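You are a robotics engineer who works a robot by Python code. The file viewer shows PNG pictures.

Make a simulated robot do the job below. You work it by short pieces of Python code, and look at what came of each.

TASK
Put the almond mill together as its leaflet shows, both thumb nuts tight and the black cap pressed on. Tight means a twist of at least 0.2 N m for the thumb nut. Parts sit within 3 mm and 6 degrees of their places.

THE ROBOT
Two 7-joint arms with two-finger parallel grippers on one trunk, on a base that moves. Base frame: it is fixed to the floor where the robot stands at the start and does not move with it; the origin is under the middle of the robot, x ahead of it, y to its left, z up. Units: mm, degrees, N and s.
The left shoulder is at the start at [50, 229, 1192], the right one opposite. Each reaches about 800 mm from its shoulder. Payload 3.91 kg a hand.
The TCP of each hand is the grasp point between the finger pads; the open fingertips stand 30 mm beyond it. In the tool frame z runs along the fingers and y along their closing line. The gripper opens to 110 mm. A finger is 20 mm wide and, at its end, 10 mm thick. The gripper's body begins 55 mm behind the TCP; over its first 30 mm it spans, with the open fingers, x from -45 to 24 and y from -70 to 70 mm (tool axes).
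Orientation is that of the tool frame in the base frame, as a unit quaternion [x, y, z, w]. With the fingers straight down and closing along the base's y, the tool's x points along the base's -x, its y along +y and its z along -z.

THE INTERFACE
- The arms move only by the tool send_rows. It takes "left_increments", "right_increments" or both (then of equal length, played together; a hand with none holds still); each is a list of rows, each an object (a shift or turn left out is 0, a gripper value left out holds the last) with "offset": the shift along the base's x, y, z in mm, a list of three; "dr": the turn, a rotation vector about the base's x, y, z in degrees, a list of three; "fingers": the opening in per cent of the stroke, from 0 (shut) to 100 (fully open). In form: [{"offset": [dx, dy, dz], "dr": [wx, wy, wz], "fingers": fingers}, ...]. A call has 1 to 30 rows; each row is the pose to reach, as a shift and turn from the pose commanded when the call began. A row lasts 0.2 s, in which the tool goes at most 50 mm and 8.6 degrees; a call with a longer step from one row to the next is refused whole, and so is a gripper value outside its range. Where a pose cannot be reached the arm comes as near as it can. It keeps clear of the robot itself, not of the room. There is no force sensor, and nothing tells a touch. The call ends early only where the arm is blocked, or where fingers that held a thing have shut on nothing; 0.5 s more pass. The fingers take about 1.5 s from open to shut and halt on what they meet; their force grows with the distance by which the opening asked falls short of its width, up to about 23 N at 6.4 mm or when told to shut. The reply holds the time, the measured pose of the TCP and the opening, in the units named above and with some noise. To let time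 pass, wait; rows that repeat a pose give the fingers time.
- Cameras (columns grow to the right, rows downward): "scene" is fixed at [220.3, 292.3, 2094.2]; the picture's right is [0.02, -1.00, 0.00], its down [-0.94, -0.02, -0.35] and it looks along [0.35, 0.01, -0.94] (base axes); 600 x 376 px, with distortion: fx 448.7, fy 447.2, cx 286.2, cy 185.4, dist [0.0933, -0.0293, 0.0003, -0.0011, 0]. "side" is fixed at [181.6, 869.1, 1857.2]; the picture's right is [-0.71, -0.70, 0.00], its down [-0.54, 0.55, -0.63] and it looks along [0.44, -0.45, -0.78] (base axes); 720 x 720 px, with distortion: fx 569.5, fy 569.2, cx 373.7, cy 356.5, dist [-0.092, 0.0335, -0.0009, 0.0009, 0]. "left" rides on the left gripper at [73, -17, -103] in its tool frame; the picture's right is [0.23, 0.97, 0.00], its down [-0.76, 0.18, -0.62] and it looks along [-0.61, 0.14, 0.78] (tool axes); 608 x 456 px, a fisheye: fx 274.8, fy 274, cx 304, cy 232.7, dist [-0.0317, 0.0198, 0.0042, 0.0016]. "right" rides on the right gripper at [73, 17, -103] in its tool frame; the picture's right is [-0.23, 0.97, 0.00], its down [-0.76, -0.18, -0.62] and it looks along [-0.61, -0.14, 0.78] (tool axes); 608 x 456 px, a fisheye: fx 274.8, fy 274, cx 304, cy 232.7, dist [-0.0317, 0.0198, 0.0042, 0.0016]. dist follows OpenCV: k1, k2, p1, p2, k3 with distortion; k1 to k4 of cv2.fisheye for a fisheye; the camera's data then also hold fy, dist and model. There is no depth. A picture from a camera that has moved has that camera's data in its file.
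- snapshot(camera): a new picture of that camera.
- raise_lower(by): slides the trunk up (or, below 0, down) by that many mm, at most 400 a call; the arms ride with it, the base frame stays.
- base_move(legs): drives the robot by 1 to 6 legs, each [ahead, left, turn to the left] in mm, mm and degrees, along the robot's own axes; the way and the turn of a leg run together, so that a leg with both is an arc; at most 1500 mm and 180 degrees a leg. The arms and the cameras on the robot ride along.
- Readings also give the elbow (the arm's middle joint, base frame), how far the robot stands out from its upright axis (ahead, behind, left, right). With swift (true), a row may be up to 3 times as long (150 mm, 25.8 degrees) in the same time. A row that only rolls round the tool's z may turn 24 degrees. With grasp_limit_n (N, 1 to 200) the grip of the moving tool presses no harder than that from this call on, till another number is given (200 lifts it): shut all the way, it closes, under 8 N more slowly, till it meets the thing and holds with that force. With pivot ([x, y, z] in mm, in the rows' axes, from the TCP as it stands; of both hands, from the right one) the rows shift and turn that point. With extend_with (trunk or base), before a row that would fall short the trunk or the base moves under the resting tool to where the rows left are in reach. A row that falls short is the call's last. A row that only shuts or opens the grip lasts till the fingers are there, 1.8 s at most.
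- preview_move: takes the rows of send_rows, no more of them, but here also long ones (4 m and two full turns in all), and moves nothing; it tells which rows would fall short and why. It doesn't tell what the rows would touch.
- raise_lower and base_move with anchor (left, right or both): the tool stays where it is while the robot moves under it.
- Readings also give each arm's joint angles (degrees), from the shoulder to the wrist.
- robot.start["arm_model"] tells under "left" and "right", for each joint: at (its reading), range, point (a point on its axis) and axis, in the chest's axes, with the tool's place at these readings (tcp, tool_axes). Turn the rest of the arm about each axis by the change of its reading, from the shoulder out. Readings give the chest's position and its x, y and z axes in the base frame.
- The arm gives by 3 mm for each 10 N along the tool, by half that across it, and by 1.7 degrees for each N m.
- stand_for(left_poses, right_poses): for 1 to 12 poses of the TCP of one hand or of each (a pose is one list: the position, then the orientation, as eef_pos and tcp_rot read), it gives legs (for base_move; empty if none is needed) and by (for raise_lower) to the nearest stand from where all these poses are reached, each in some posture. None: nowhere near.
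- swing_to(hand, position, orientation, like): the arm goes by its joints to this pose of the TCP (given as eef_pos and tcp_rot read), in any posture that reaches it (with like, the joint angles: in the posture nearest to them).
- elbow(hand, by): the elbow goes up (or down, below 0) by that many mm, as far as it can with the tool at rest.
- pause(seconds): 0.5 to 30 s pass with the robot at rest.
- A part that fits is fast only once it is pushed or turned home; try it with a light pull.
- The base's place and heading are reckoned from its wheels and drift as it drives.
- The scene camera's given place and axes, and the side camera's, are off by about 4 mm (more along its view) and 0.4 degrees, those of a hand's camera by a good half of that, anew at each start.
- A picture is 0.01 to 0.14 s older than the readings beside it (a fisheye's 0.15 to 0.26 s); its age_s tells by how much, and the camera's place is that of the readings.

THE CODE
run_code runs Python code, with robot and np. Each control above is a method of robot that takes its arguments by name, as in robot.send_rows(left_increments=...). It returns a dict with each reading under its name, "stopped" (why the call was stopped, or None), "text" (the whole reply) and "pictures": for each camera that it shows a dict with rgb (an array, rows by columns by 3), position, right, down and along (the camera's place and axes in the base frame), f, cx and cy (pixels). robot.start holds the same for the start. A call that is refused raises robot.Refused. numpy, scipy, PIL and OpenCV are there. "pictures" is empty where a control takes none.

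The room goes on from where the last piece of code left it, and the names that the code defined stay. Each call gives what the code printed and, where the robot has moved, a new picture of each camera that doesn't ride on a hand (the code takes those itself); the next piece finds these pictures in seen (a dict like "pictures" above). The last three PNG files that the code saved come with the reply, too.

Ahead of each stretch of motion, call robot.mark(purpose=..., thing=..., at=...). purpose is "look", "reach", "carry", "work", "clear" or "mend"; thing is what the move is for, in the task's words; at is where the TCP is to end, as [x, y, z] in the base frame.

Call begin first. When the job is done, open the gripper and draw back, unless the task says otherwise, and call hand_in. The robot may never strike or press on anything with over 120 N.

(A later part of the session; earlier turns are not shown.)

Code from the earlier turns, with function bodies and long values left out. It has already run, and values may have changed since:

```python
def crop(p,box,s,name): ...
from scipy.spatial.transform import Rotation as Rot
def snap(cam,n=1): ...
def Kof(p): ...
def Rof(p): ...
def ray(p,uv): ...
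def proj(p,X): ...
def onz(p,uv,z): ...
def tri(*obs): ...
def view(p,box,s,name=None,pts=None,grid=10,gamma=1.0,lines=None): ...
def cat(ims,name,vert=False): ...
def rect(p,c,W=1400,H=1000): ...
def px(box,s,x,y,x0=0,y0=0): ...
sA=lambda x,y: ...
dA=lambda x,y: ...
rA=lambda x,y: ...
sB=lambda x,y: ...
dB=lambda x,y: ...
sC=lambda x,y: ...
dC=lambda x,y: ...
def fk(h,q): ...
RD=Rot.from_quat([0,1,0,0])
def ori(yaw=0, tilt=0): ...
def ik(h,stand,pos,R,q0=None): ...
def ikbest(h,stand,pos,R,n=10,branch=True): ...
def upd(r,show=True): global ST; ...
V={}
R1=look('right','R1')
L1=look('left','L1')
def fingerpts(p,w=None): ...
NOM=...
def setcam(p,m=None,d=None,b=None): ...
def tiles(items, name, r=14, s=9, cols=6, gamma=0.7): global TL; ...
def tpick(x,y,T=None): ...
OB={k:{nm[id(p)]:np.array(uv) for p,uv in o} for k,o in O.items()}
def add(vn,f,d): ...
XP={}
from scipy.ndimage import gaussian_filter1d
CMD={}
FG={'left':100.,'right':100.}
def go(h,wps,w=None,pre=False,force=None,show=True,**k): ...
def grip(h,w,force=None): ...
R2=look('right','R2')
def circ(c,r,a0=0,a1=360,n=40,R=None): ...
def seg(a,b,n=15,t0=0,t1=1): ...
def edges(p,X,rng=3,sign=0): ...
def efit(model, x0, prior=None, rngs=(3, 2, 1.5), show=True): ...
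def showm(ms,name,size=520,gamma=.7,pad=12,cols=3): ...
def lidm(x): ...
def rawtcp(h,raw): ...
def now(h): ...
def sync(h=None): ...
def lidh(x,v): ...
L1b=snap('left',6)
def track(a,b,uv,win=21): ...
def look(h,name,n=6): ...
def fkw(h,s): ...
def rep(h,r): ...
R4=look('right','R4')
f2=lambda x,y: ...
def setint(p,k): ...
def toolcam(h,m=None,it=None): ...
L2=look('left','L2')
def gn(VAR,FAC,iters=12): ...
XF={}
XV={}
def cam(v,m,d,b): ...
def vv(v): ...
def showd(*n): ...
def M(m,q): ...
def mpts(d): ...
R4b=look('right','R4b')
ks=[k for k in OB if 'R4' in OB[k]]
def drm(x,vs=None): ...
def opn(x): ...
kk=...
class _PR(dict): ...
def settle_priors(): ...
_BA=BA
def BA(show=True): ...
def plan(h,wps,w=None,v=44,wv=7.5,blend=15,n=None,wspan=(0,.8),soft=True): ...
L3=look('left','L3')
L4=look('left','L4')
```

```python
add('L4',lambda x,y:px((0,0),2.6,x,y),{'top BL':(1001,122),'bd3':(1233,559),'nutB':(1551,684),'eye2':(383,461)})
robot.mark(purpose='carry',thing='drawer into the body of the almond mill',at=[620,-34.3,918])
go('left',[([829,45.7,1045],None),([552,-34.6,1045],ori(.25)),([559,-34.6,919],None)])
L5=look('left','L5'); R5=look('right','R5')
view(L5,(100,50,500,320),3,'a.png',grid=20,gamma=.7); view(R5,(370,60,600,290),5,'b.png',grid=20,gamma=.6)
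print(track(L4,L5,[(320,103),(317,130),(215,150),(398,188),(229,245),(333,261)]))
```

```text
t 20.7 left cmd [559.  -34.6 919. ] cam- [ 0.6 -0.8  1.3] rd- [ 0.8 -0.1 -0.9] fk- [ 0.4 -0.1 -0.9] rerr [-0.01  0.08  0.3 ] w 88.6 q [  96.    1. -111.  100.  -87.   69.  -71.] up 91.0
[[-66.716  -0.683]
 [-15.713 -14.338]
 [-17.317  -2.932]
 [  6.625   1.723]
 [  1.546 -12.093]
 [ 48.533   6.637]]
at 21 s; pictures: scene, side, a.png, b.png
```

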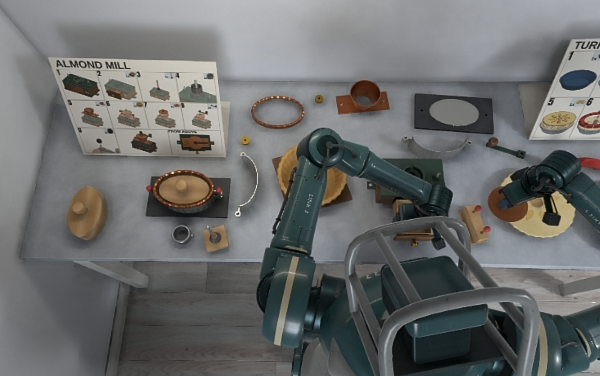

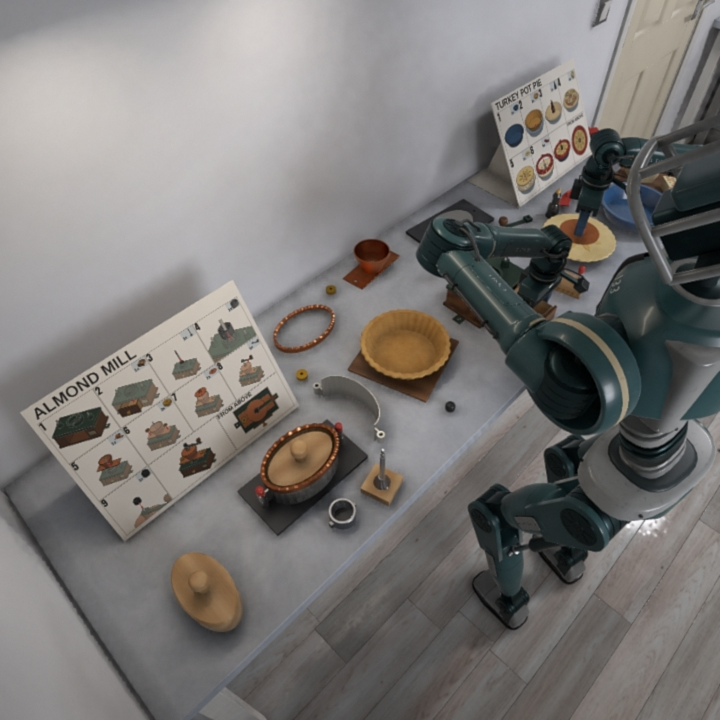

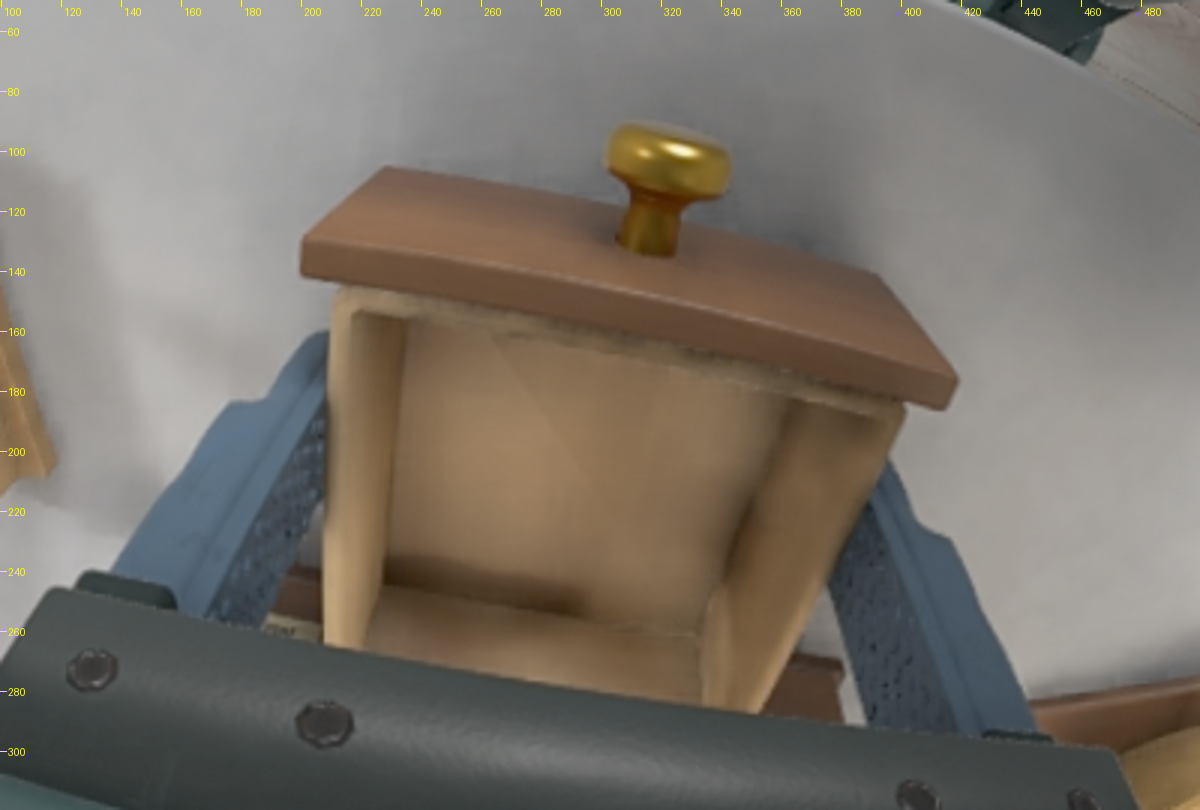

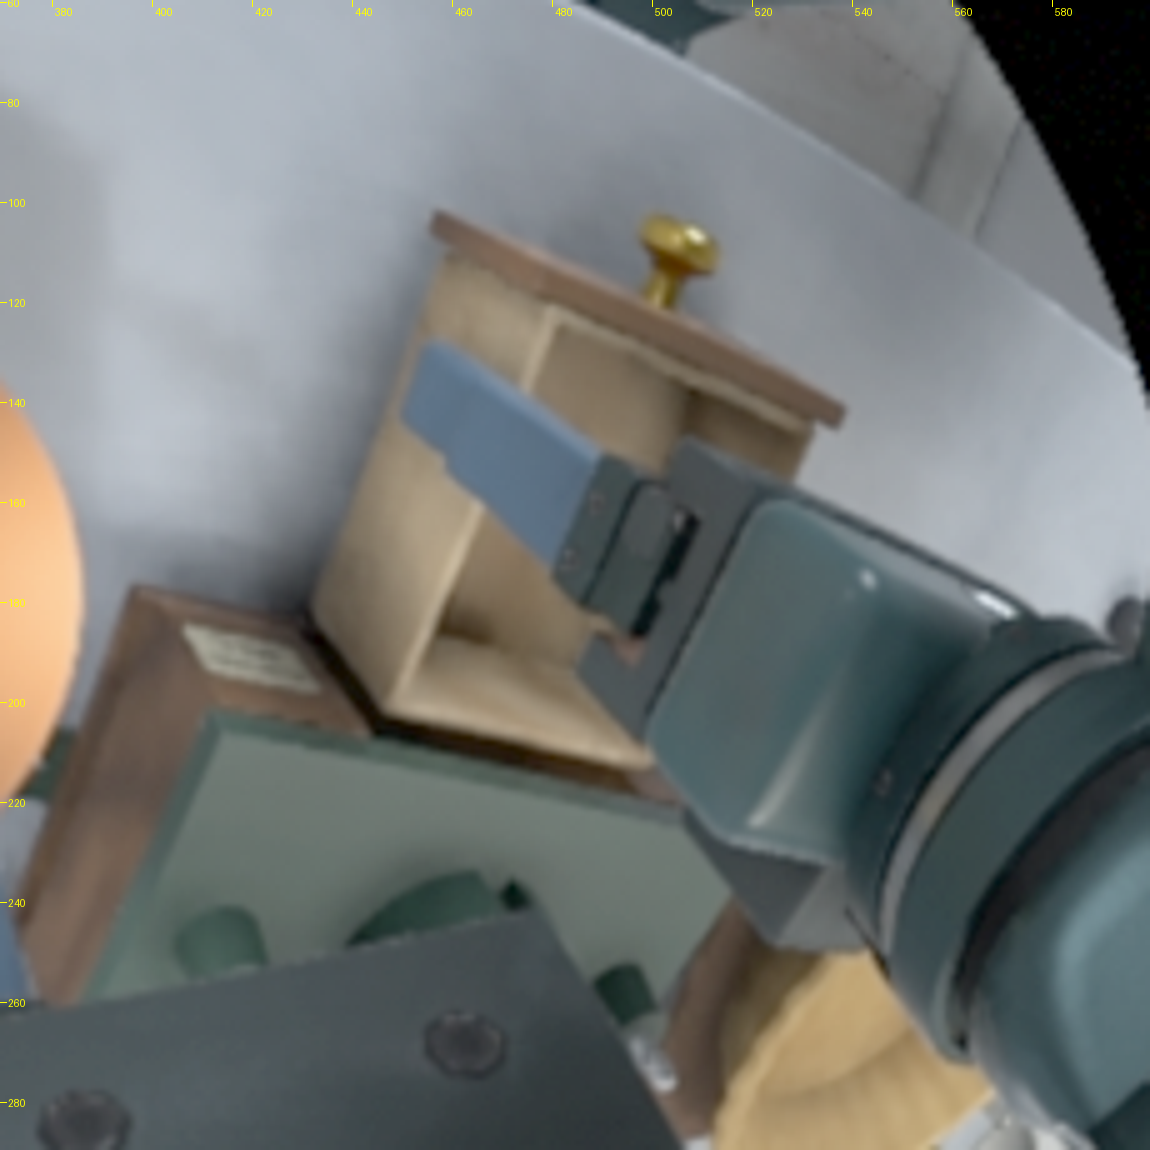

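```python
c=onz(L5,px((100,50),3,843,658),857); print('base corner',c,XP['base FL'])
b=onz(L4,px((0,0),2.6,925,133),860); print('base back corner',b)
dy=c[1]-(b[1]-.45); print(dy)
assert abs(dy)<1.5
go('left',[([572,-34.5+dy/2,918.6],ori(.1)),([618,-34.3+dy/2,918.3],None)],v=14,soft=False,blend=2)
R6=look('right','R6',3); view(R6,(370,60,600,290),4,'b.png',grid=20,gamma=.6)
```

```text
base corner [635.636  55.722 857.   ] [634.056  55.128 860.151]
base back corner [748.738  57.203 860.   ]
-1.030885182928671
t 22.4 left cmd [618.  -34.8 918.3] cam- [-8.  -0.2  8.4] rd- [-8.6 -0.1  6.9] fk- [-5.8 -1.2  6. ] rerr [-0.03  1.31 -0.18] w 88.7 q [  96.    3. -110.   91.  -83.   70.  -83.] up 91.0
!! None clock: 22.4
left_eef_pos: [609.4, -34.9, 925.2]
left_tcp_rot: [0.002, 1.0, -0.002, -0.011]
left_gripper_width: 88.7
left_joint angles: [95.6, 3.0, -110.4, 90.6, -82.7, 69.7, -83.2]
left_elbow: [633.2, 248.3, 1215.3]
right_eef_pos: [589.3, -240.6, 1041.2]
right_tcp_rot: [-0.192, 0.981, -0.003, 0.001]
right_gripper_width: 22.9
right_joint angles: [91.2, 59.7, -84.3, 113.0, -86.9, 96.1, -160.5]
right_elbow: [354.8, -423.7, 1196.6]
left joints allow a turn about the tool's z of: [90.0, -260.0]
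trunk travel left (down, up): [-412.0, 91.0]
robot x, y, heading: [234.7, 102.8, -11.9]
stands out: [466.0, 295.0, 295.0, 550.0]
chest position: [233.7, 99.4, 1190.9]
chest axes: [[0.9787, -0.2054, 0.0023], [0.2054, 0.9787, -0.0002], [-0.0022, 0.0007, 1.0]]
at 22 s; pictures: scene, side, b.png
```

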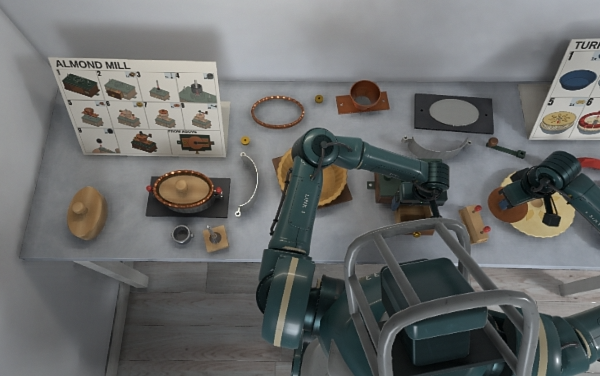

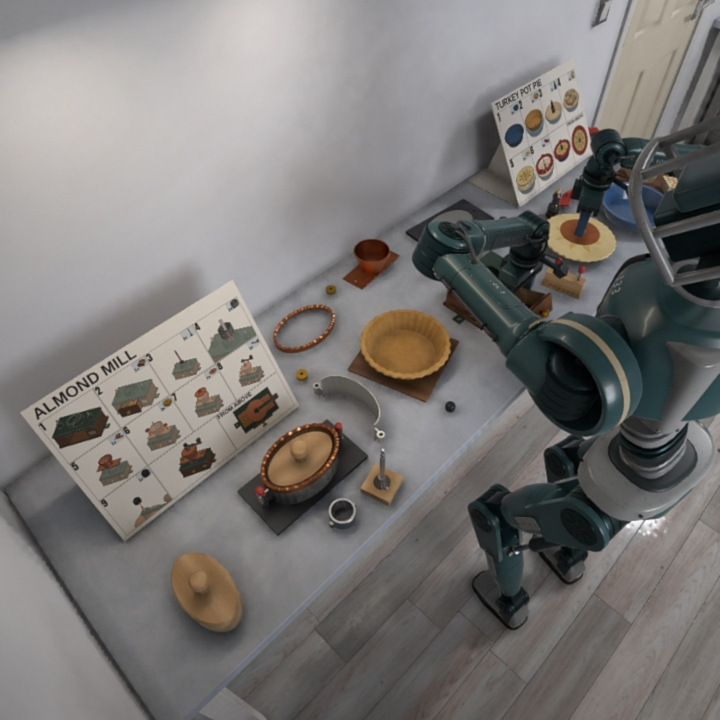

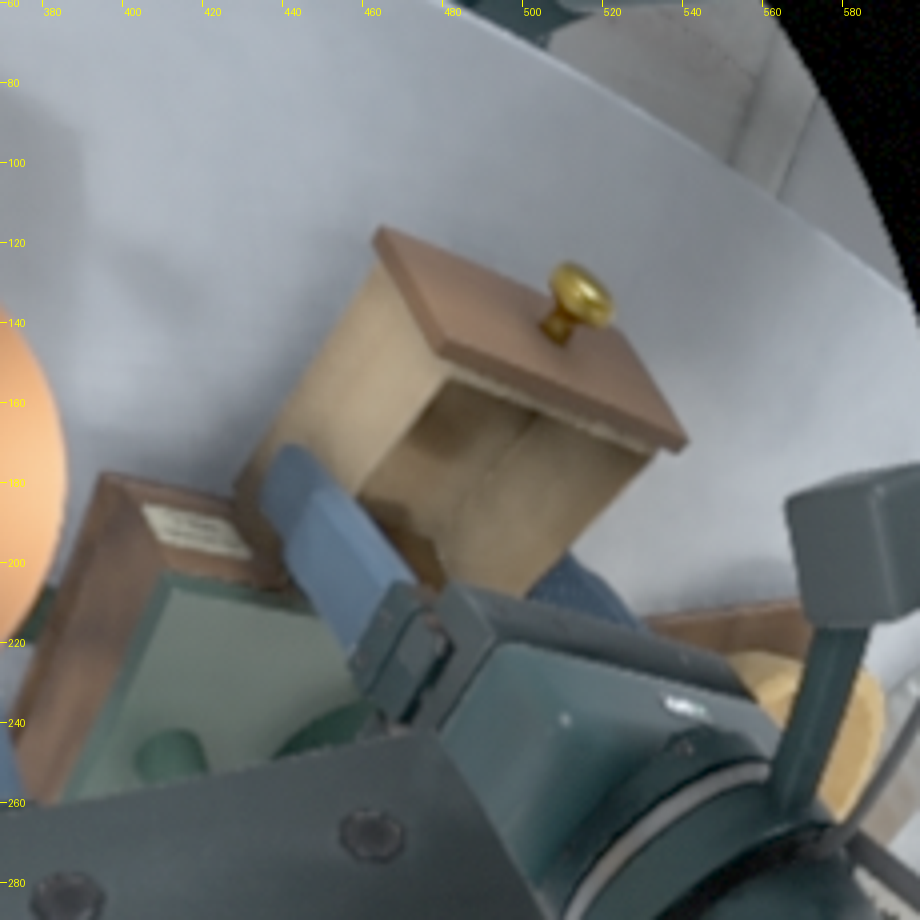

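```python
L6=look('left','L6'); R6=look('right','R6'); D6=look('side','D6'); S6=look('scene','S6')
view(L6,(100,0,520,320),3,'a.png',grid=20,gamma=.7); view(R6,(385,105,555,235),8,'b.png',grid=10,gamma=.6)
cat([view(D6,(490,260,570,335),8,gamma=.5),view(S6,(375,180,455,255),8,gamma=.5)],'c.png')
```

```text
at 22 s; pictures: a.png, b.png, c.png
```

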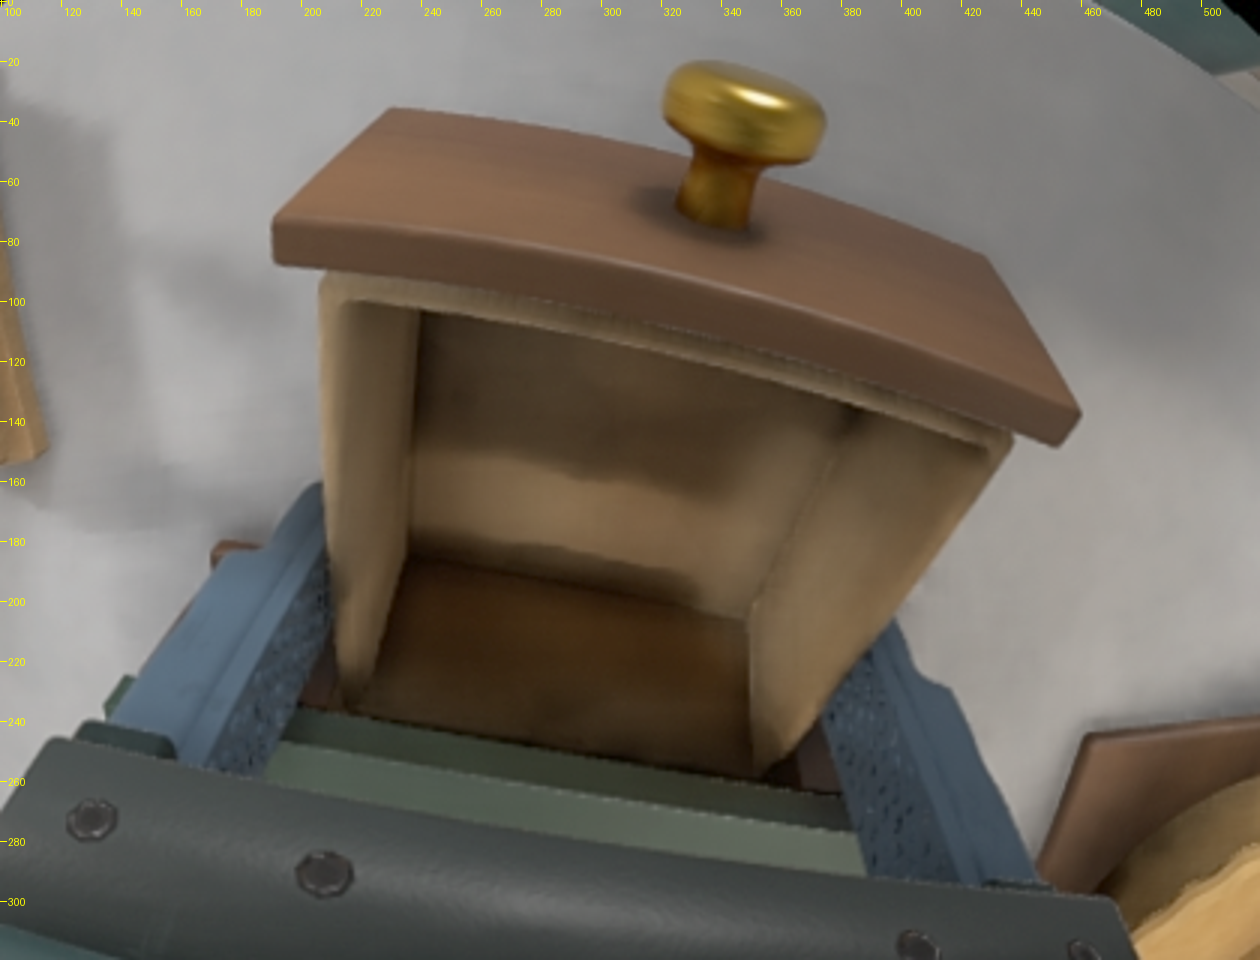

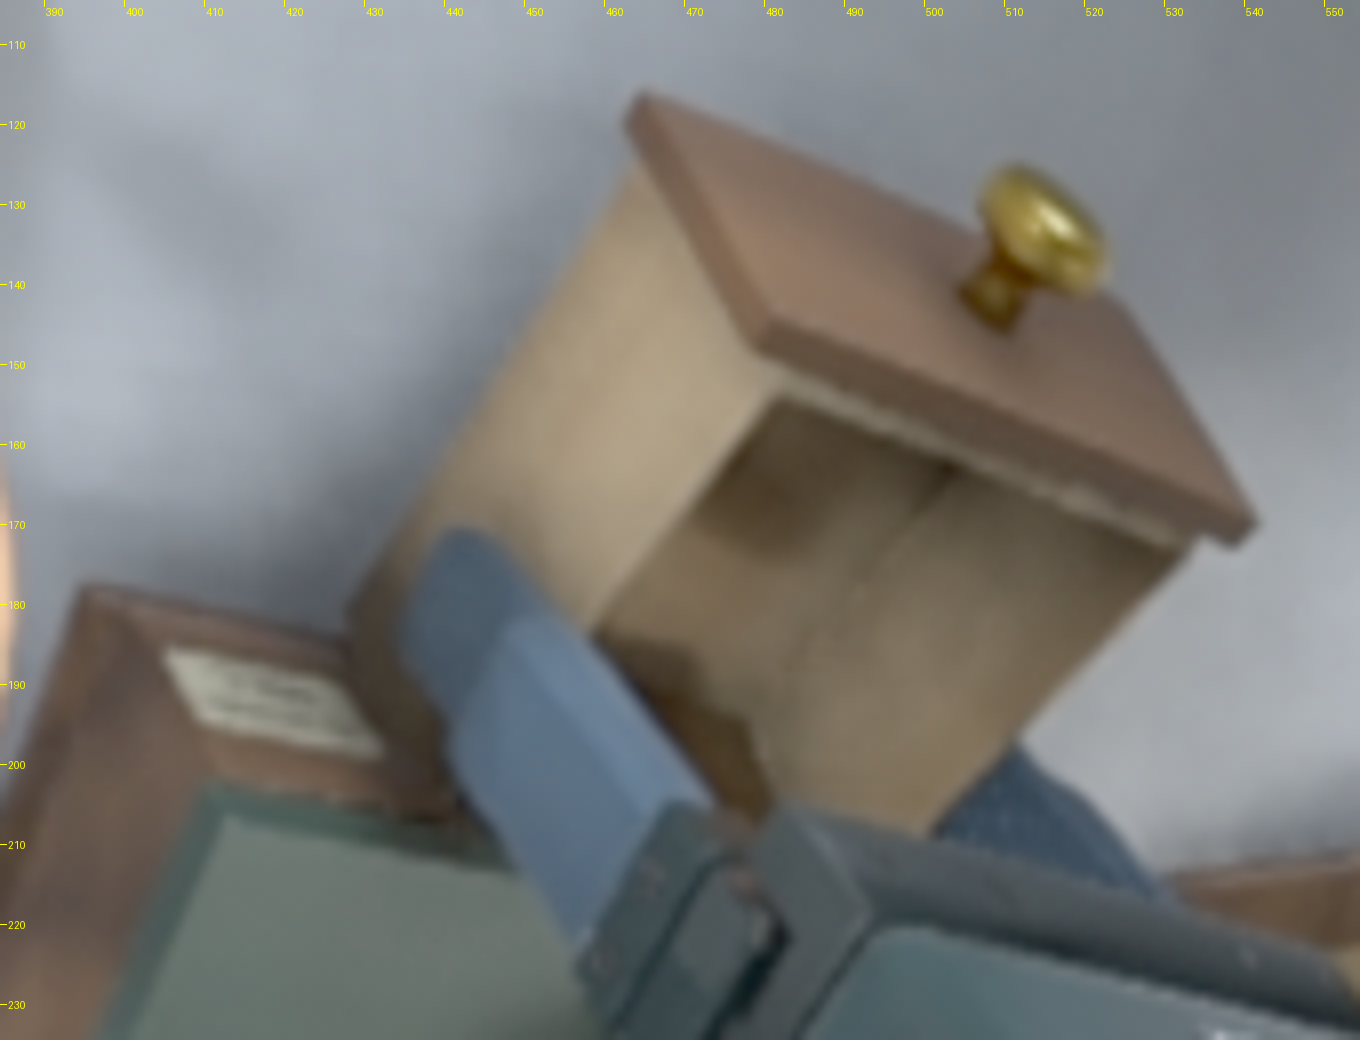

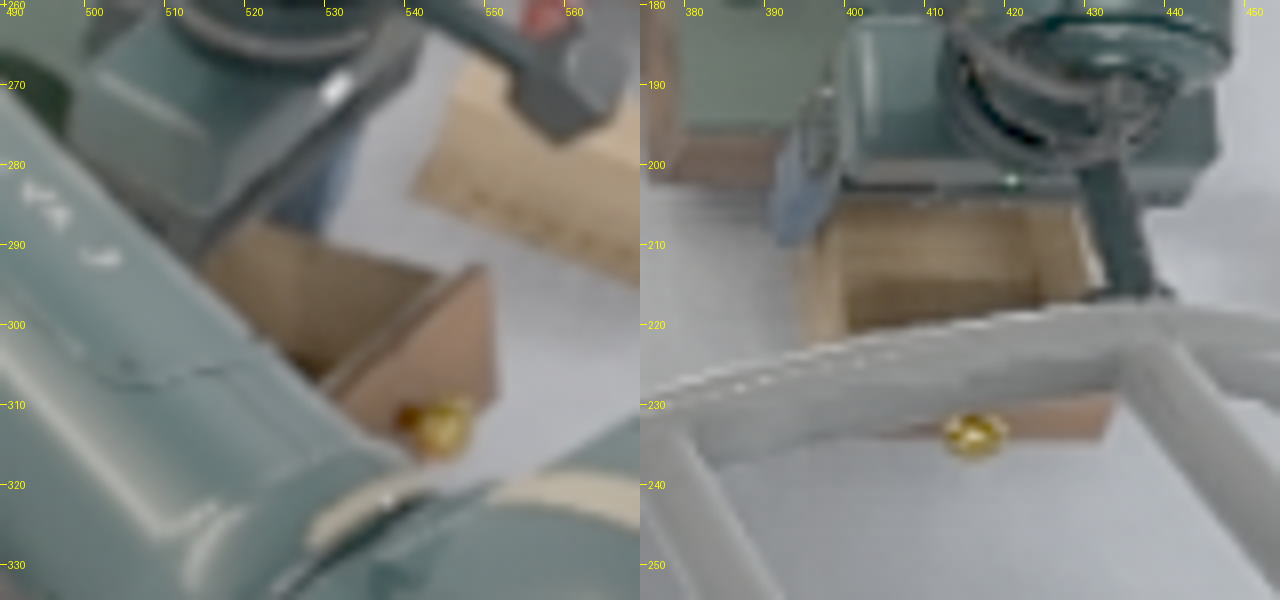

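```python
def Tm(x,q): return x[:3]+Rot.from_rotvec(x[3:6],degrees=True).apply(q)
def dpts(d):
    pt,pw,ph,pb,H,Li,hi,tb,L=d
    return {'fbR':(-pt,-pw,pb),'fbL':(-pt,pw,pb),'ftR':(-pt,-pw,ph),'ftL':(-pt,pw,ph),'btR':(0,-pw,ph),'btL':(0,pw,ph),'iR':(Li,-hi,tb),'iL':(Li,hi,tb),'itR':(4,-hi,H),'itL':(4,hi,H),'rtR':(L,-43.8,H),'rtL':(L,43.8,H),'rbR':(L,-43.8,0)}
F26=lambda x,y:px((0,0),2.6,x,y)
DO=[('dA','L3',F26,{'fbR':(635,240),'fbL':(979,317),'ftR':(589,278),'ftL':(1023,372),'btR':(588,302),'btL':(1016,394),'iR':(620,551),'iL':(858,590),'rtR':(583,638),'rtL':(874,683),'itR':(622,322),'itL':(972,397)}),
('dA','L2',lambda x,y:px((200,135),7,x,y),{'fbR':(139,81),'fbL':(690,175),'ftR':(60,183),'ftL':(682,288),'btR':(57,215),'btL':(678,320),'iR':(146,560),'rtR':(79,701),'rtL':(546,777),'itR':(110,245),'itL':(606,333)}),
('dA','D0',dB,{'fbL':(1447,508),'rtL':(1243,270),'rtR':(1408,157)}),
('dB','L4',F26,{'fbR':(595,273),'fbL':(1020,366),'ftR':(521,335),'ftL':(1091,459),'btR':(521,369),'btL':(1079,487),'iR':(594,637),'iL':(868,680),'itR':(566,399),'itL':(1022,490)}),
('dC','L5',lambda x,y:px((100,50),3,x,y),{'fbR':(386,165),'fbL':(878,273),'ftR':(302,237),'ftL':(961,378),'btR':(301,275),'btL':(946,411),'iR':(384,585),'iL':(701,635),'itR':(353,310)}),
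('dC','R5',lambda x,y:px((370,60),5,x,y),{'fbR':(437,209),'ftL':(847,409),'btL':(840,428),'rtR':(381,714),'rbR':(311,610),'itR':(558,320)}),
('dD','L6',lambda x,y:px((100,0),3,x,y),{'fbR':(391,106),'fbL':(987,255),'ftR':(271,221),'ftL':(1084,412),'btR':(273,265),'btL':(1058,448),'iR':(407,557),'iL':(749,620),'itR':(341,300),'itL':(987,449)}),
('dD','R6',lambda x,y:px((385,105),8,x,y),{'fbR':(644,89),'fbL':(1122,305),'ftR':(773,316),'ftL':(1261,523),'btL':(1234,550),'btR':(752,352),'itR':(787,395),'rbR':(343,612)})]
XV['dd']=np.array([7,50,42,0,46,93,40,4,97.])
XV['dA']=np.array([801,45,857,0,0,.5]);XV['dB']=XV['dA'].copy();XV['dC']=np.array([531,-35,865,0,0,.3]);XV['dD']=np.array([545,-35,897,0,20,0.])
XF['dr']=[(vv(v)+[n,'dd'],lambda m,d,b,x,dd,v=v,ks=list(o),uv=np.array([f(*a) for a in o.values()]):(proj(cam(v,m,d,b),Tm(x,[dpts(dd)[k] for k in ks]))-uv)/.5) for n,v,f,o in DO]
add('R5',lambda x,y:px((370,60),5,x,y),{'top FR':(220,728)}); add('R6',lambda x,y:px((385,105),8,x,y),{'top FR':(226,813)})
add('L6',lambda x,y:px((100,0),3,x,y),{'top FR':(102,706),'bd2':(1090,741)}); L6['lag']=True
XF['same']=[(['d:R4b','d:R5'],lambda a,b:(R4b['tcp']+a[:3]-R5['tcp']-b[:3])/.3)]
BA(['mill','dA','dB','dC','dD','dd','bd2','hop FL']); showd('L4','L5','L6','R5','R6')
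for n in('dA','dB','dC','dD'): print(n,'rear bottom',Tm(XV[n],[XV['dd'][8],0,0]),'rear top',Tm(XV[n],[XV['dd'][8],0,XV['dd'][4]]))
def onx(p,uv,x): d=ray(p,uv); return p['position']+d*(x-p['position'][0])/d[0]
for x in(633,634,635,636,637,638): print(x,[onx(R2,px((160,220),6,800,y),x)[2].round(1) for y in(137,153,168)],[onx(R2,px((160,220),6,a,y),x)[2].round(1) for a,y in((150,374),)],[onx(L6,px((100,0),3,600,y),x)[2].round(1) for y in(755,790)])
view(R2,(160,232,380,296),7,'a.png',gamma=.5)
```

```text
chi2 257 dof 527 left [ 0.36  2.68  2.56 -0.2   0.14  0.12] right [ 2.06 -0.32 -1.01  0.06 -0.09 -0.16] {0: array([ 2.71, -1.08,  0.  ]), 1: array([-0.,  0.,  0.])}
hop FL [923.01 157.16 860.23] +- [0.8 0.6 1. ] {}
bd2 [643.06 122.36 863.04] +- [0.5 0.5 0.8] {}
mill [689.45 -33.85 922.47   0.25] +- [0.5 0.3 0.7 0.1] {}
milld [53.84 57.59 88.18 65.89 35.16  1.24] +- [0.3 0.3 0.2 0.4 0.8 0.6] {}
dd [ 5.95 49.16 45.16 -0.96 44.88 95.03 40.43  3.5  98.35] +- [0.1 0.2 0.9 0.9 0.8 0.6 0.2 1.  0.4] {}
dA [799.21  45.1  859.83   0.27   0.45   0.89] +- [0.6 0.4 1.3 0.2 0.2 0.1] {}
dB [799.3   45.44 858.8    0.52   0.64   0.81] +- [0.6 0.4 1.2 0.2 0.3 0.1] {}
dC [529.97 -35.41 868.05   0.29   0.76   0.81] +- [0.5 0.6 1.3 0.2 0.2 0.1] {}
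dD [538.69 -35.19 891.59   0.4   19.93   0.33] +- [0.5 0.5 1.3 0.2 0.3 0.2] {}
  L4 d [-0.51 -0.26 -0.62 -0.03  0.01 -0.02] true-cmd [-0.23 -0.09 -0.18] [-0.11 -0.16 -0.17]
  L5 d [ 0.17 -0.27  0.23  0.   -0.   -0.  ] true-cmd [ 0.86 -0.73  0.42] [-0.01  0.08  0.3 ]
  R5 d [-0.35  0.13  0.26  0.01 -0.01 -0.01] true-cmd [-0.3  -0.64 -0.14] [-0.19 -0.04  0.03]
  R6 d [-0.43 -0.18  0.19 -0.    0.01  0.02] true-cmd [-2.03 -0.76  0.48] [-0.2  -0.08  0.11]
  L6 d [-0.27 -0.31 -2.05  0.14  0.06 -0.09] true-cmd [-8.59 -0.47  5.58] [ 0.11  1.37 -0.27]
dA rear bottom [897.545  46.627 859.053] rear top [897.902  46.417 903.935]
dB rear bottom [897.638  46.84  857.698] rear top [898.146  46.438 902.577]
dC rear bottom [628.306 -34.014 866.74 ] rear top [628.907 -34.241 911.62 ]
dD rear bottom [631.148 -34.517 858.07 ] rear top [646.447 -34.78  900.266]
633 [np.float64(861.7), np.float64(865.5), np.float64(868.9)] [np.float64(917.0)] [np.float64(914.8), np.float64(923.9)]
634 [np.float64(860.5), np.float64(864.3), np.float64(867.8)] [np.float64(916.1)] [np.float64(913.6), np.float64(922.8)]
635 [np.float64(859.4), np.float64(863.2), np.float64(866.7)] [np.float64(915.3)] [np.float64(912.4), np.float64(921.8)]
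636 [np.float64(858.2), np.float64(862.0), np.float64(865.6)] [np.float64(914.4)] [np.float64(911.3), np.float64(920.7)]
637 [np.float64(857.0), np.float64(860.9), np.float64(864.4)] [np.float64(913.6)] [np.float64(910.1), np.float64(919.6)]
638 [np.float64(855.9), np.float64(859.8), np.float64(863.3)] [np.float64(912.8)] [np.float64(908.9), np.float64(918.5)]
at 22 s; pictures: a.png
```

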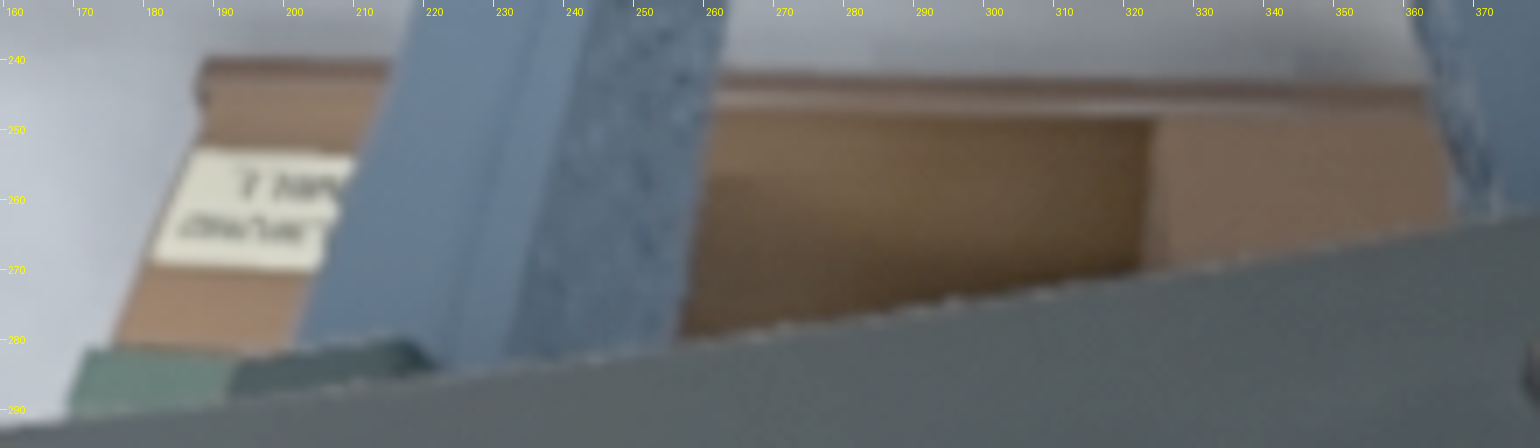

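```python
def true(p): return p['tcp']+p['d'][:3],Rot.from_rotvec(p['d'][3:],degrees=True)*p['R']
def inhand(p,x):
    t,R=true(p); return R.inv().apply(x[:3]-t),R.inv()*Rot.from_rotvec(x[3:6],degrees=True)
IH=inhand(L6,XV['dD']); Ld=XV['dd'][8]
def dpose(xb,zb,pitch,y=-34.2):
    Rd=Rot.from_euler('yz',[pitch,.25],degrees=True); o=np.array([xb,y,zb])-Rd.apply([Ld,0,0]); Rh=Rd*IH[1].inv(); return o-Rh.apply(IH[0]),Rh
W=[dpose(629.5,860,19),dpose(629.3,864,13),dpose(629.3,868,9)]
print([(w[0].round(1),(w[1]*RD.inv()).as_rotvec(degrees=True).round(1)) for w in W])
robot.mark(purpose='mend',thing='drawer caught on the sill of the body',at=W[-1][0].round().tolist())
go('left',W,v=14,wv=3,blend=2)
L7=look('left','L7'); R7=look('right','R7')
xe=np.r_[W[-1][0]+W[-1][1].apply(IH[0]),(W[-1][1]*IH[1]).as_rotvec(degrees=True)]; pp=Tm(xe,list(dpts(XV['dd']).values()))
view(L7,(100,0,520,320),3,'a.png',grid=20,gamma=.7,pts=np.vstack([pp,list(XP.values())])); view(R7,(385,95,555,225),8,'b.png',grid=10,gamma=.6,pts=pp)
```

```text
[(array([606.7, -34.5, 925.5]), array([-0.3,  0.4, -0.2])), (array([599.8, -34.5, 926.7]), array([-0.3, -5.6, -0.2])), (array([595.5, -34.5, 928.5]), array([-0.3, -9.6, -0.2]))]
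t 24.2 left cmd [595.5 -34.5 928.5] cam- [ 0.5 -0.1  2.2] rd- [ 1.9 -0.2  0.7] fk- [ 0.4 -0.3  0.2] rerr [-0.07  0.34 -0.06] w 88.6 q [ 100.    0. -113.   99.  -93.   68.  -69.] up 91.0
at 24 s; pictures: scene, side, a.png, b.png
```

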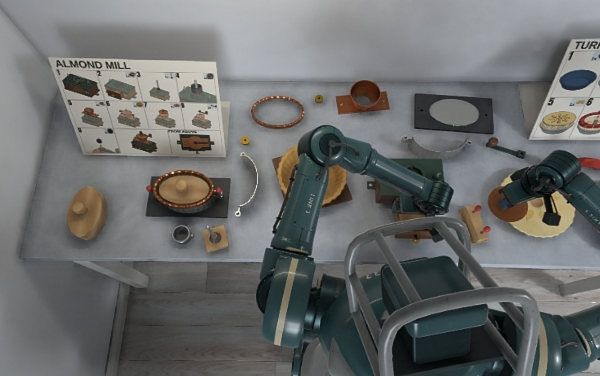

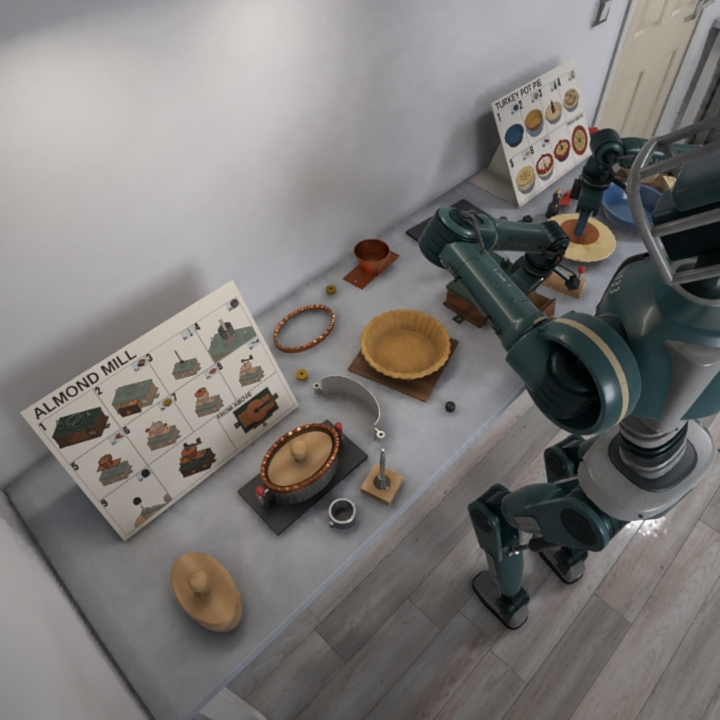

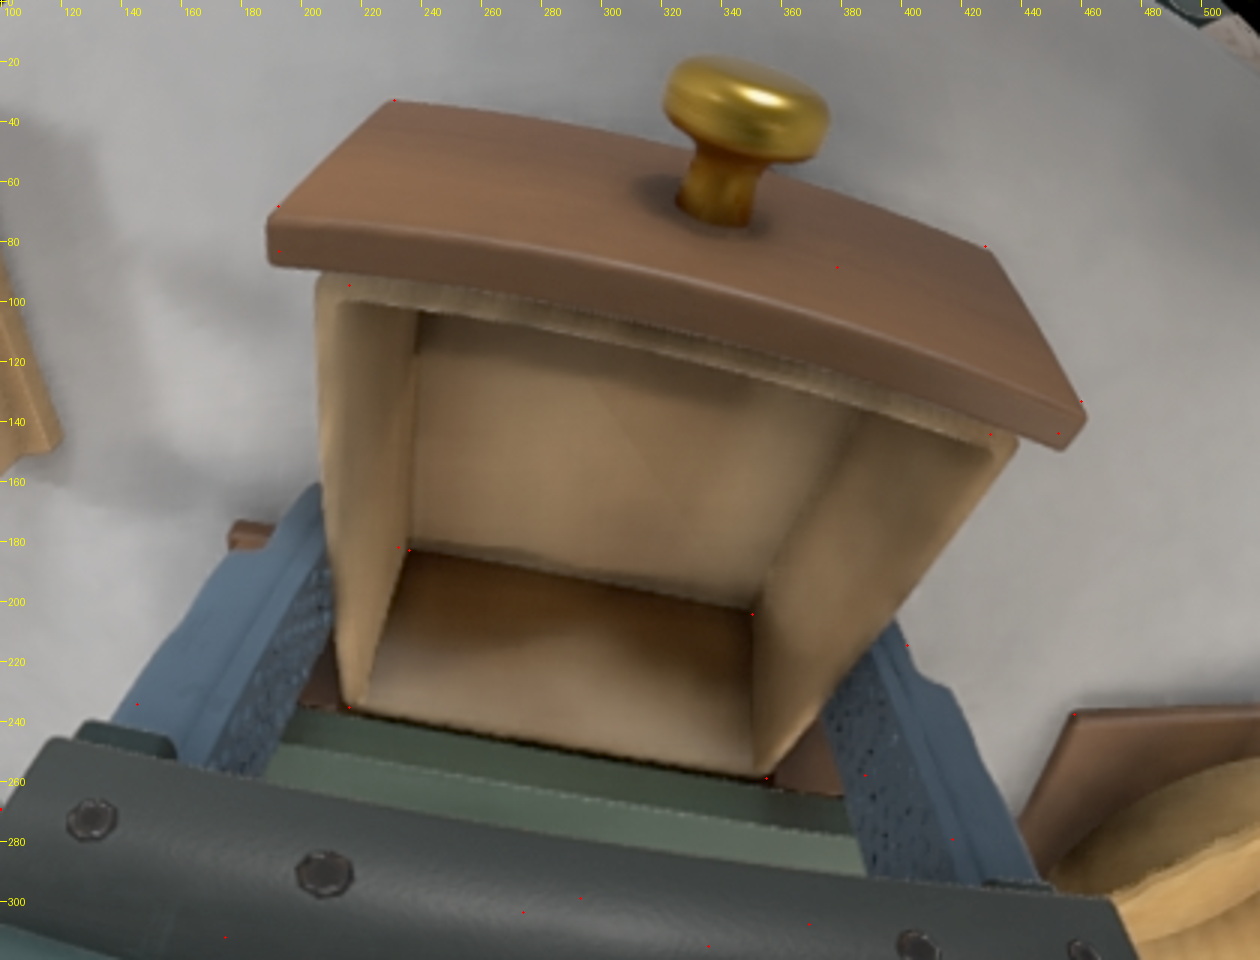

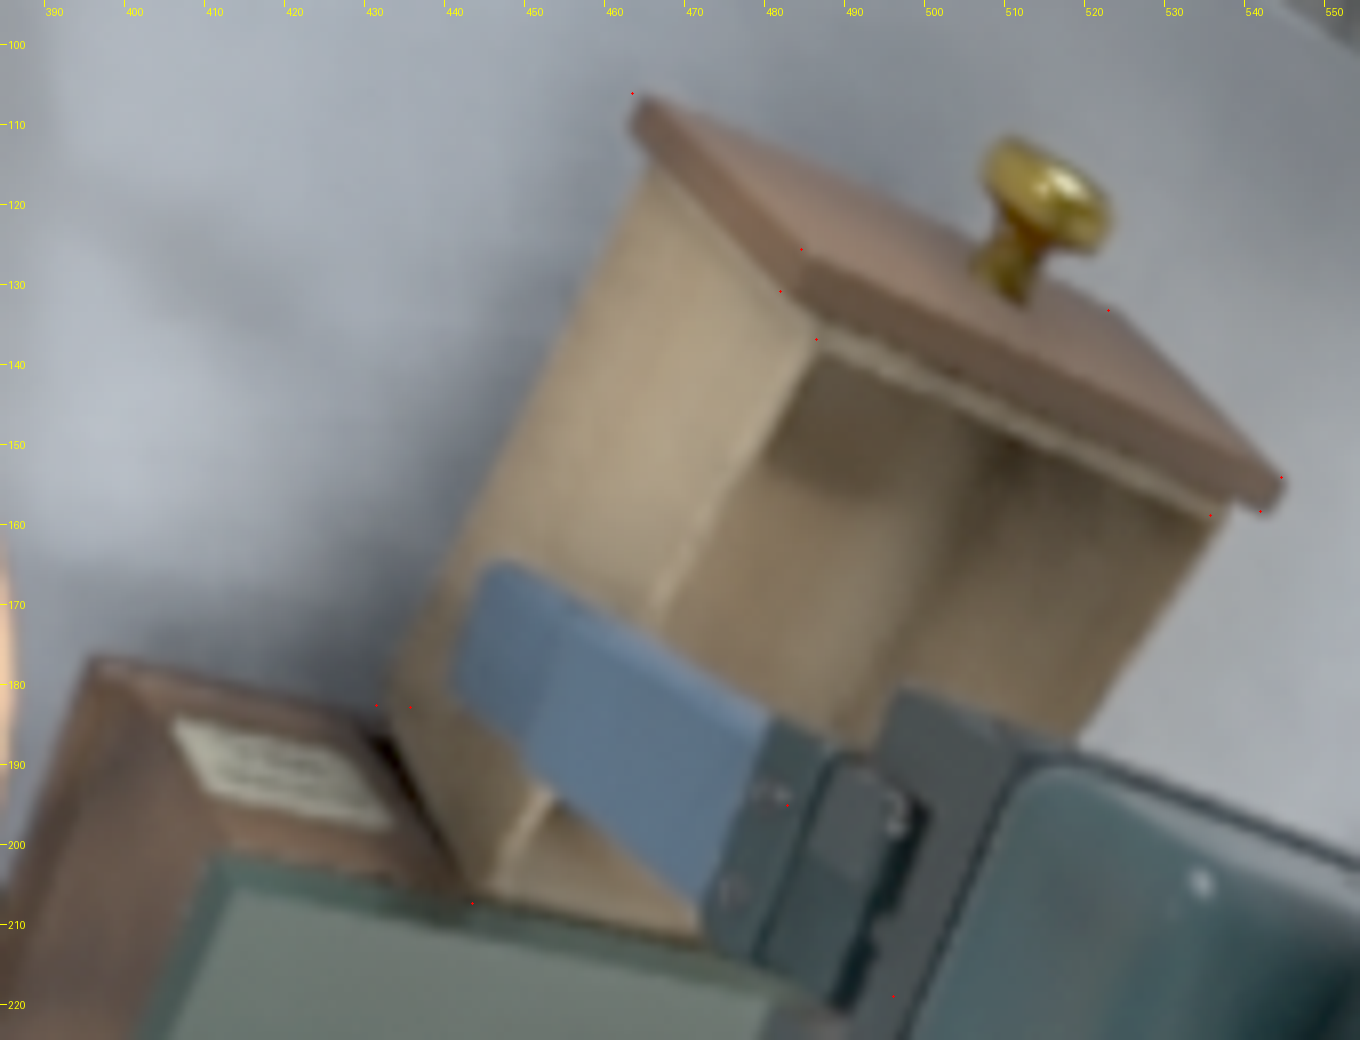

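```python
DO+=[('dE','L7',lambda x,y:px((100,0),3,x,y),{'fbR':(391,98),'fbL':(992,250),'ftR':(265,219),'ftL':(1089,416),'btR':(267,265),'btL':(1063,453),'iR':(408,551),'iL':(753,612),'itR':(335,300),'itL':(994,452),'rtR':(345,708),'rtL':(768,777)}),
('dE','R7',lambda x,y:px((385,95),8,x,y),{'fbR':(644,91),'fbL':(1118,312),'ftR':(812,254),'ftL':(1291,481),'btL':(1272,520),'btR':(790,296),'itR':(824,350),'rbR':(381,700)})]
XV['dE']=xe
XF['dr']=[(vv(v)+[n,'dd'],lambda m,d,b,x,dd,v=v,ks=list(o),uv=np.array([f(*a) for a in o.values()]):(proj(cam(v,m,d,b),Tm(x,[dpts(dd)[k] for k in ks]))-uv)/.5) for n,v,f,o in DO]
XF['dr']+=[([n],lambda x:x[3:5]/.1) for n in('dA','dB')]
add('R7',lambda x,y:px((385,95),8,x,y),{'top FR':(236,886)}); add('L7',lambda x,y:px((100,0),3,x,y),{'bd2':(1077,716)})
BA(['mill','dA','dB','dC','dD','dE','dd']); showd('L7','R7')
for n in('dA','dB','dC','dD','dE'): print(n,'rear bottom',Tm(XV[n],[XV['dd'][8],0,0]),'rear top',Tm(XV[n],[XV['dd'][8],0,XV['dd'][4]]))
print([onx(L7,px((100,0),3,600,y),635.6).round(1) for y in(749,756,791)])
view(L7,(190,215,390,295),7,'a.png',gamma=.6)
```

```text
chi2 296 dof 581 left [ 0.53  2.72  2.62 -0.18  0.06  0.14] right [ 2.16 -0.31 -0.97  0.05 -0.13 -0.15] {0: array([ 2.52, -0.92,  0.01]), 1: array([-0.,  0.,  0.])}
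mill [689.35 -33.78 922.78   0.21] +- [0.4 0.3 0.7 0.1] {}
milld [53.82 57.59 88.12 65.87 35.1   1.23] +- [0.3 0.3 0.2 0.4 0.8 0.6] {}
dd [ 6.08 49.14 44.7  -1.65 44.41 94.87 40.5   2.46 97.53] +- [0.1 0.1 0.7 0.7 0.7 0.5 0.1 0.8 0.3] {}
dA [799.52  45.01 860.49   0.04   0.03   0.83] +- [0.5 0.4 1.1 0.1 0.1 0.1] {}
dB [799.63  45.34 859.55   0.07   0.07   0.72] +- [0.5 0.4 1.1 0.1 0.1 0.1] {}
dC [530.28 -35.49 868.82   0.25   0.48   0.77] +- [0.5 0.6 1.1 0.2 0.2 0.1] {}
dD [539.05 -35.05 892.24   0.41  19.71   0.29] +- [0.5 0.5 1.1 0.2 0.3 0.1] {}
dE [531.83 -35.38 886.86   0.03  10.39   0.18] +- [0.5 0.5 1.1 0.2 0.2 0.1] {}
  L7 d [-0.03 -0.54 -0.35 -0.   -0.02  0.01] true-cmd [ 1.17 -0.71  1.11] [-0.08  0.33 -0.05]
  R7 d [ 0.39 -0.4   0.05  0.    0.01 -0.02] true-cmd [ 0.47 -0.46 -0.49] [-0.17  0.04  0.13]
dA rear bottom [897.043  46.418 860.45 ] rear top [897.063  46.391 904.861]
dB rear bottom [897.15   46.561 859.435] rear top [897.201  46.511 903.846]
dC rear bottom [627.802 -34.178 867.996] rear top [628.179 -34.37  912.405]
dD rear bottom [630.867 -34.441 859.345] rear top [645.85  -34.712 901.152]
dE rear bottom [627.765 -35.062 869.28 ] rear top [635.772 -35.073 912.964]
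[array([635.6, -27. , 912.1]), array([635.6, -26.9, 913.9]), array([635.6, -26.5, 922.5])]
at 24 s; pictures: a.png
```

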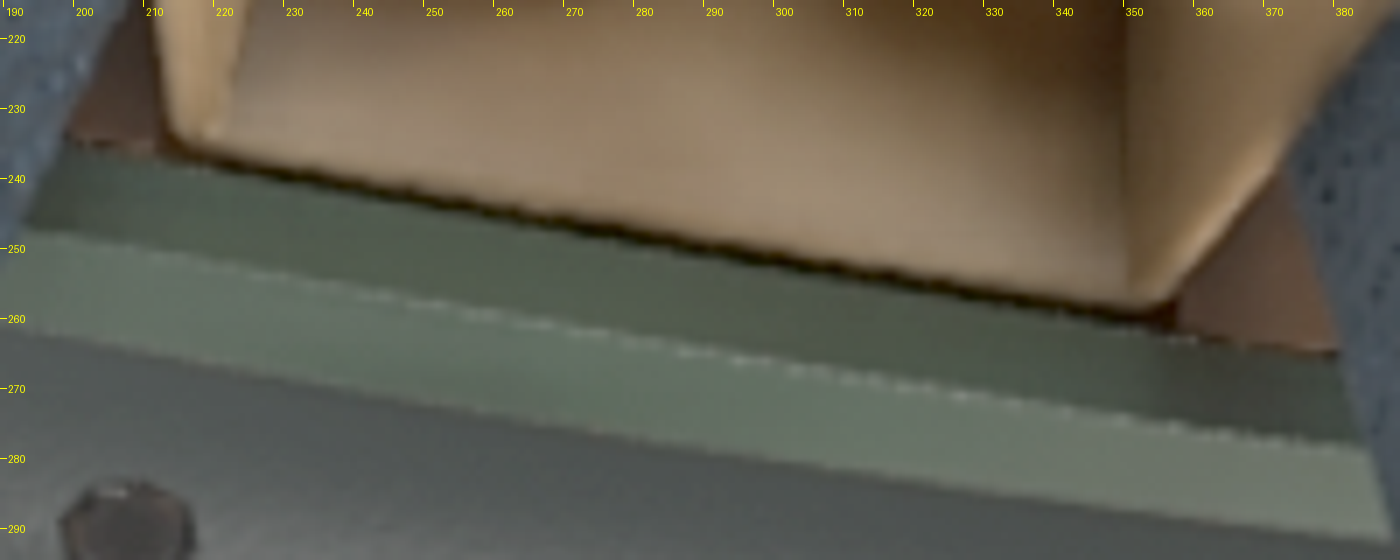

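```python
IH=inhand(L7,XV['dE']); Ld,Hd=XV['dd'][8],XV['dd'][4]
t7,Rr7=true(L7); eo=t7-CMD['left'][0]; eR=Rr7*CMD['left'][1].inv()
def dpose(xt,zt,pitch,y=-34.3):
    Rd=Rot.from_euler('yz',[pitch,.22],degrees=True); o=np.array([xt,y,zt])-Rd.apply([Ld,0,Hd]); Rh=Rd*IH[1].inv(); return o-Rh.apply(IH[0])-eo*.8,eR.inv()*Rh
W=[dpose(638.3,912.9,8),dpose(639.5,913.6,4),dpose(642,913.7,.8)]
print([(w[0].round(1),(w[1]*RD.inv()).as_rotvec(degrees=True).round(1),(w[0]+w[1].apply([-10,0,30])).round(1)) for w in W])
robot.mark(purpose='mend',thing='drawer levelled into the opening of the body',at=W[-1][0].round().tolist())
go('left',W,v=14,wv=3,blend=2)
L8=look('left','L8'); R8=look('right','R8')
xe=np.r_[W[-1][0]+eo+(eR*W[-1][1]).apply(IH[0]),(eR*W[-1][1]*IH[1]).as_rotvec(degrees=True)]; pp=Tm(xe,list(dpts(XV['dd']).values()))
view(L8,(100,0,520,320),3,'a.png',grid=20,gamma=.7,pts=pp); view(R8,(385,95,555,225),8,'b.png',grid=10,gamma=.6,pts=pp)
```

```text
[(array([597.6, -33.9, 927. ]), array([ -0.3, -11.9,  -0.2]), array([613.6, -34.1, 899.7])), (array([597.8, -33.9, 924.9]), array([ -0.3, -15.9,  -0.2]), array([615.7, -34.1, 898.8])), (array([599.7, -33.9, 922.7]), array([ -0.3, -19.1,  -0.2]), array([619. , -34.1, 897.6]))]
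t 25.7 left cmd [599.7 -33.9 922.7] cam- [ 0.7 -1.8  1.1] rd- [ 0.6  0.3 -0.2] fk- [ 0.1 -0.5 -0.5] rerr [ 0.05  0.01 -0.02] w 88.6 q [ 102.   -3. -117.  102. -102.   69.  -59.] up 91.0
at 26 s; pictures: scene, side, a.png, b.png
```

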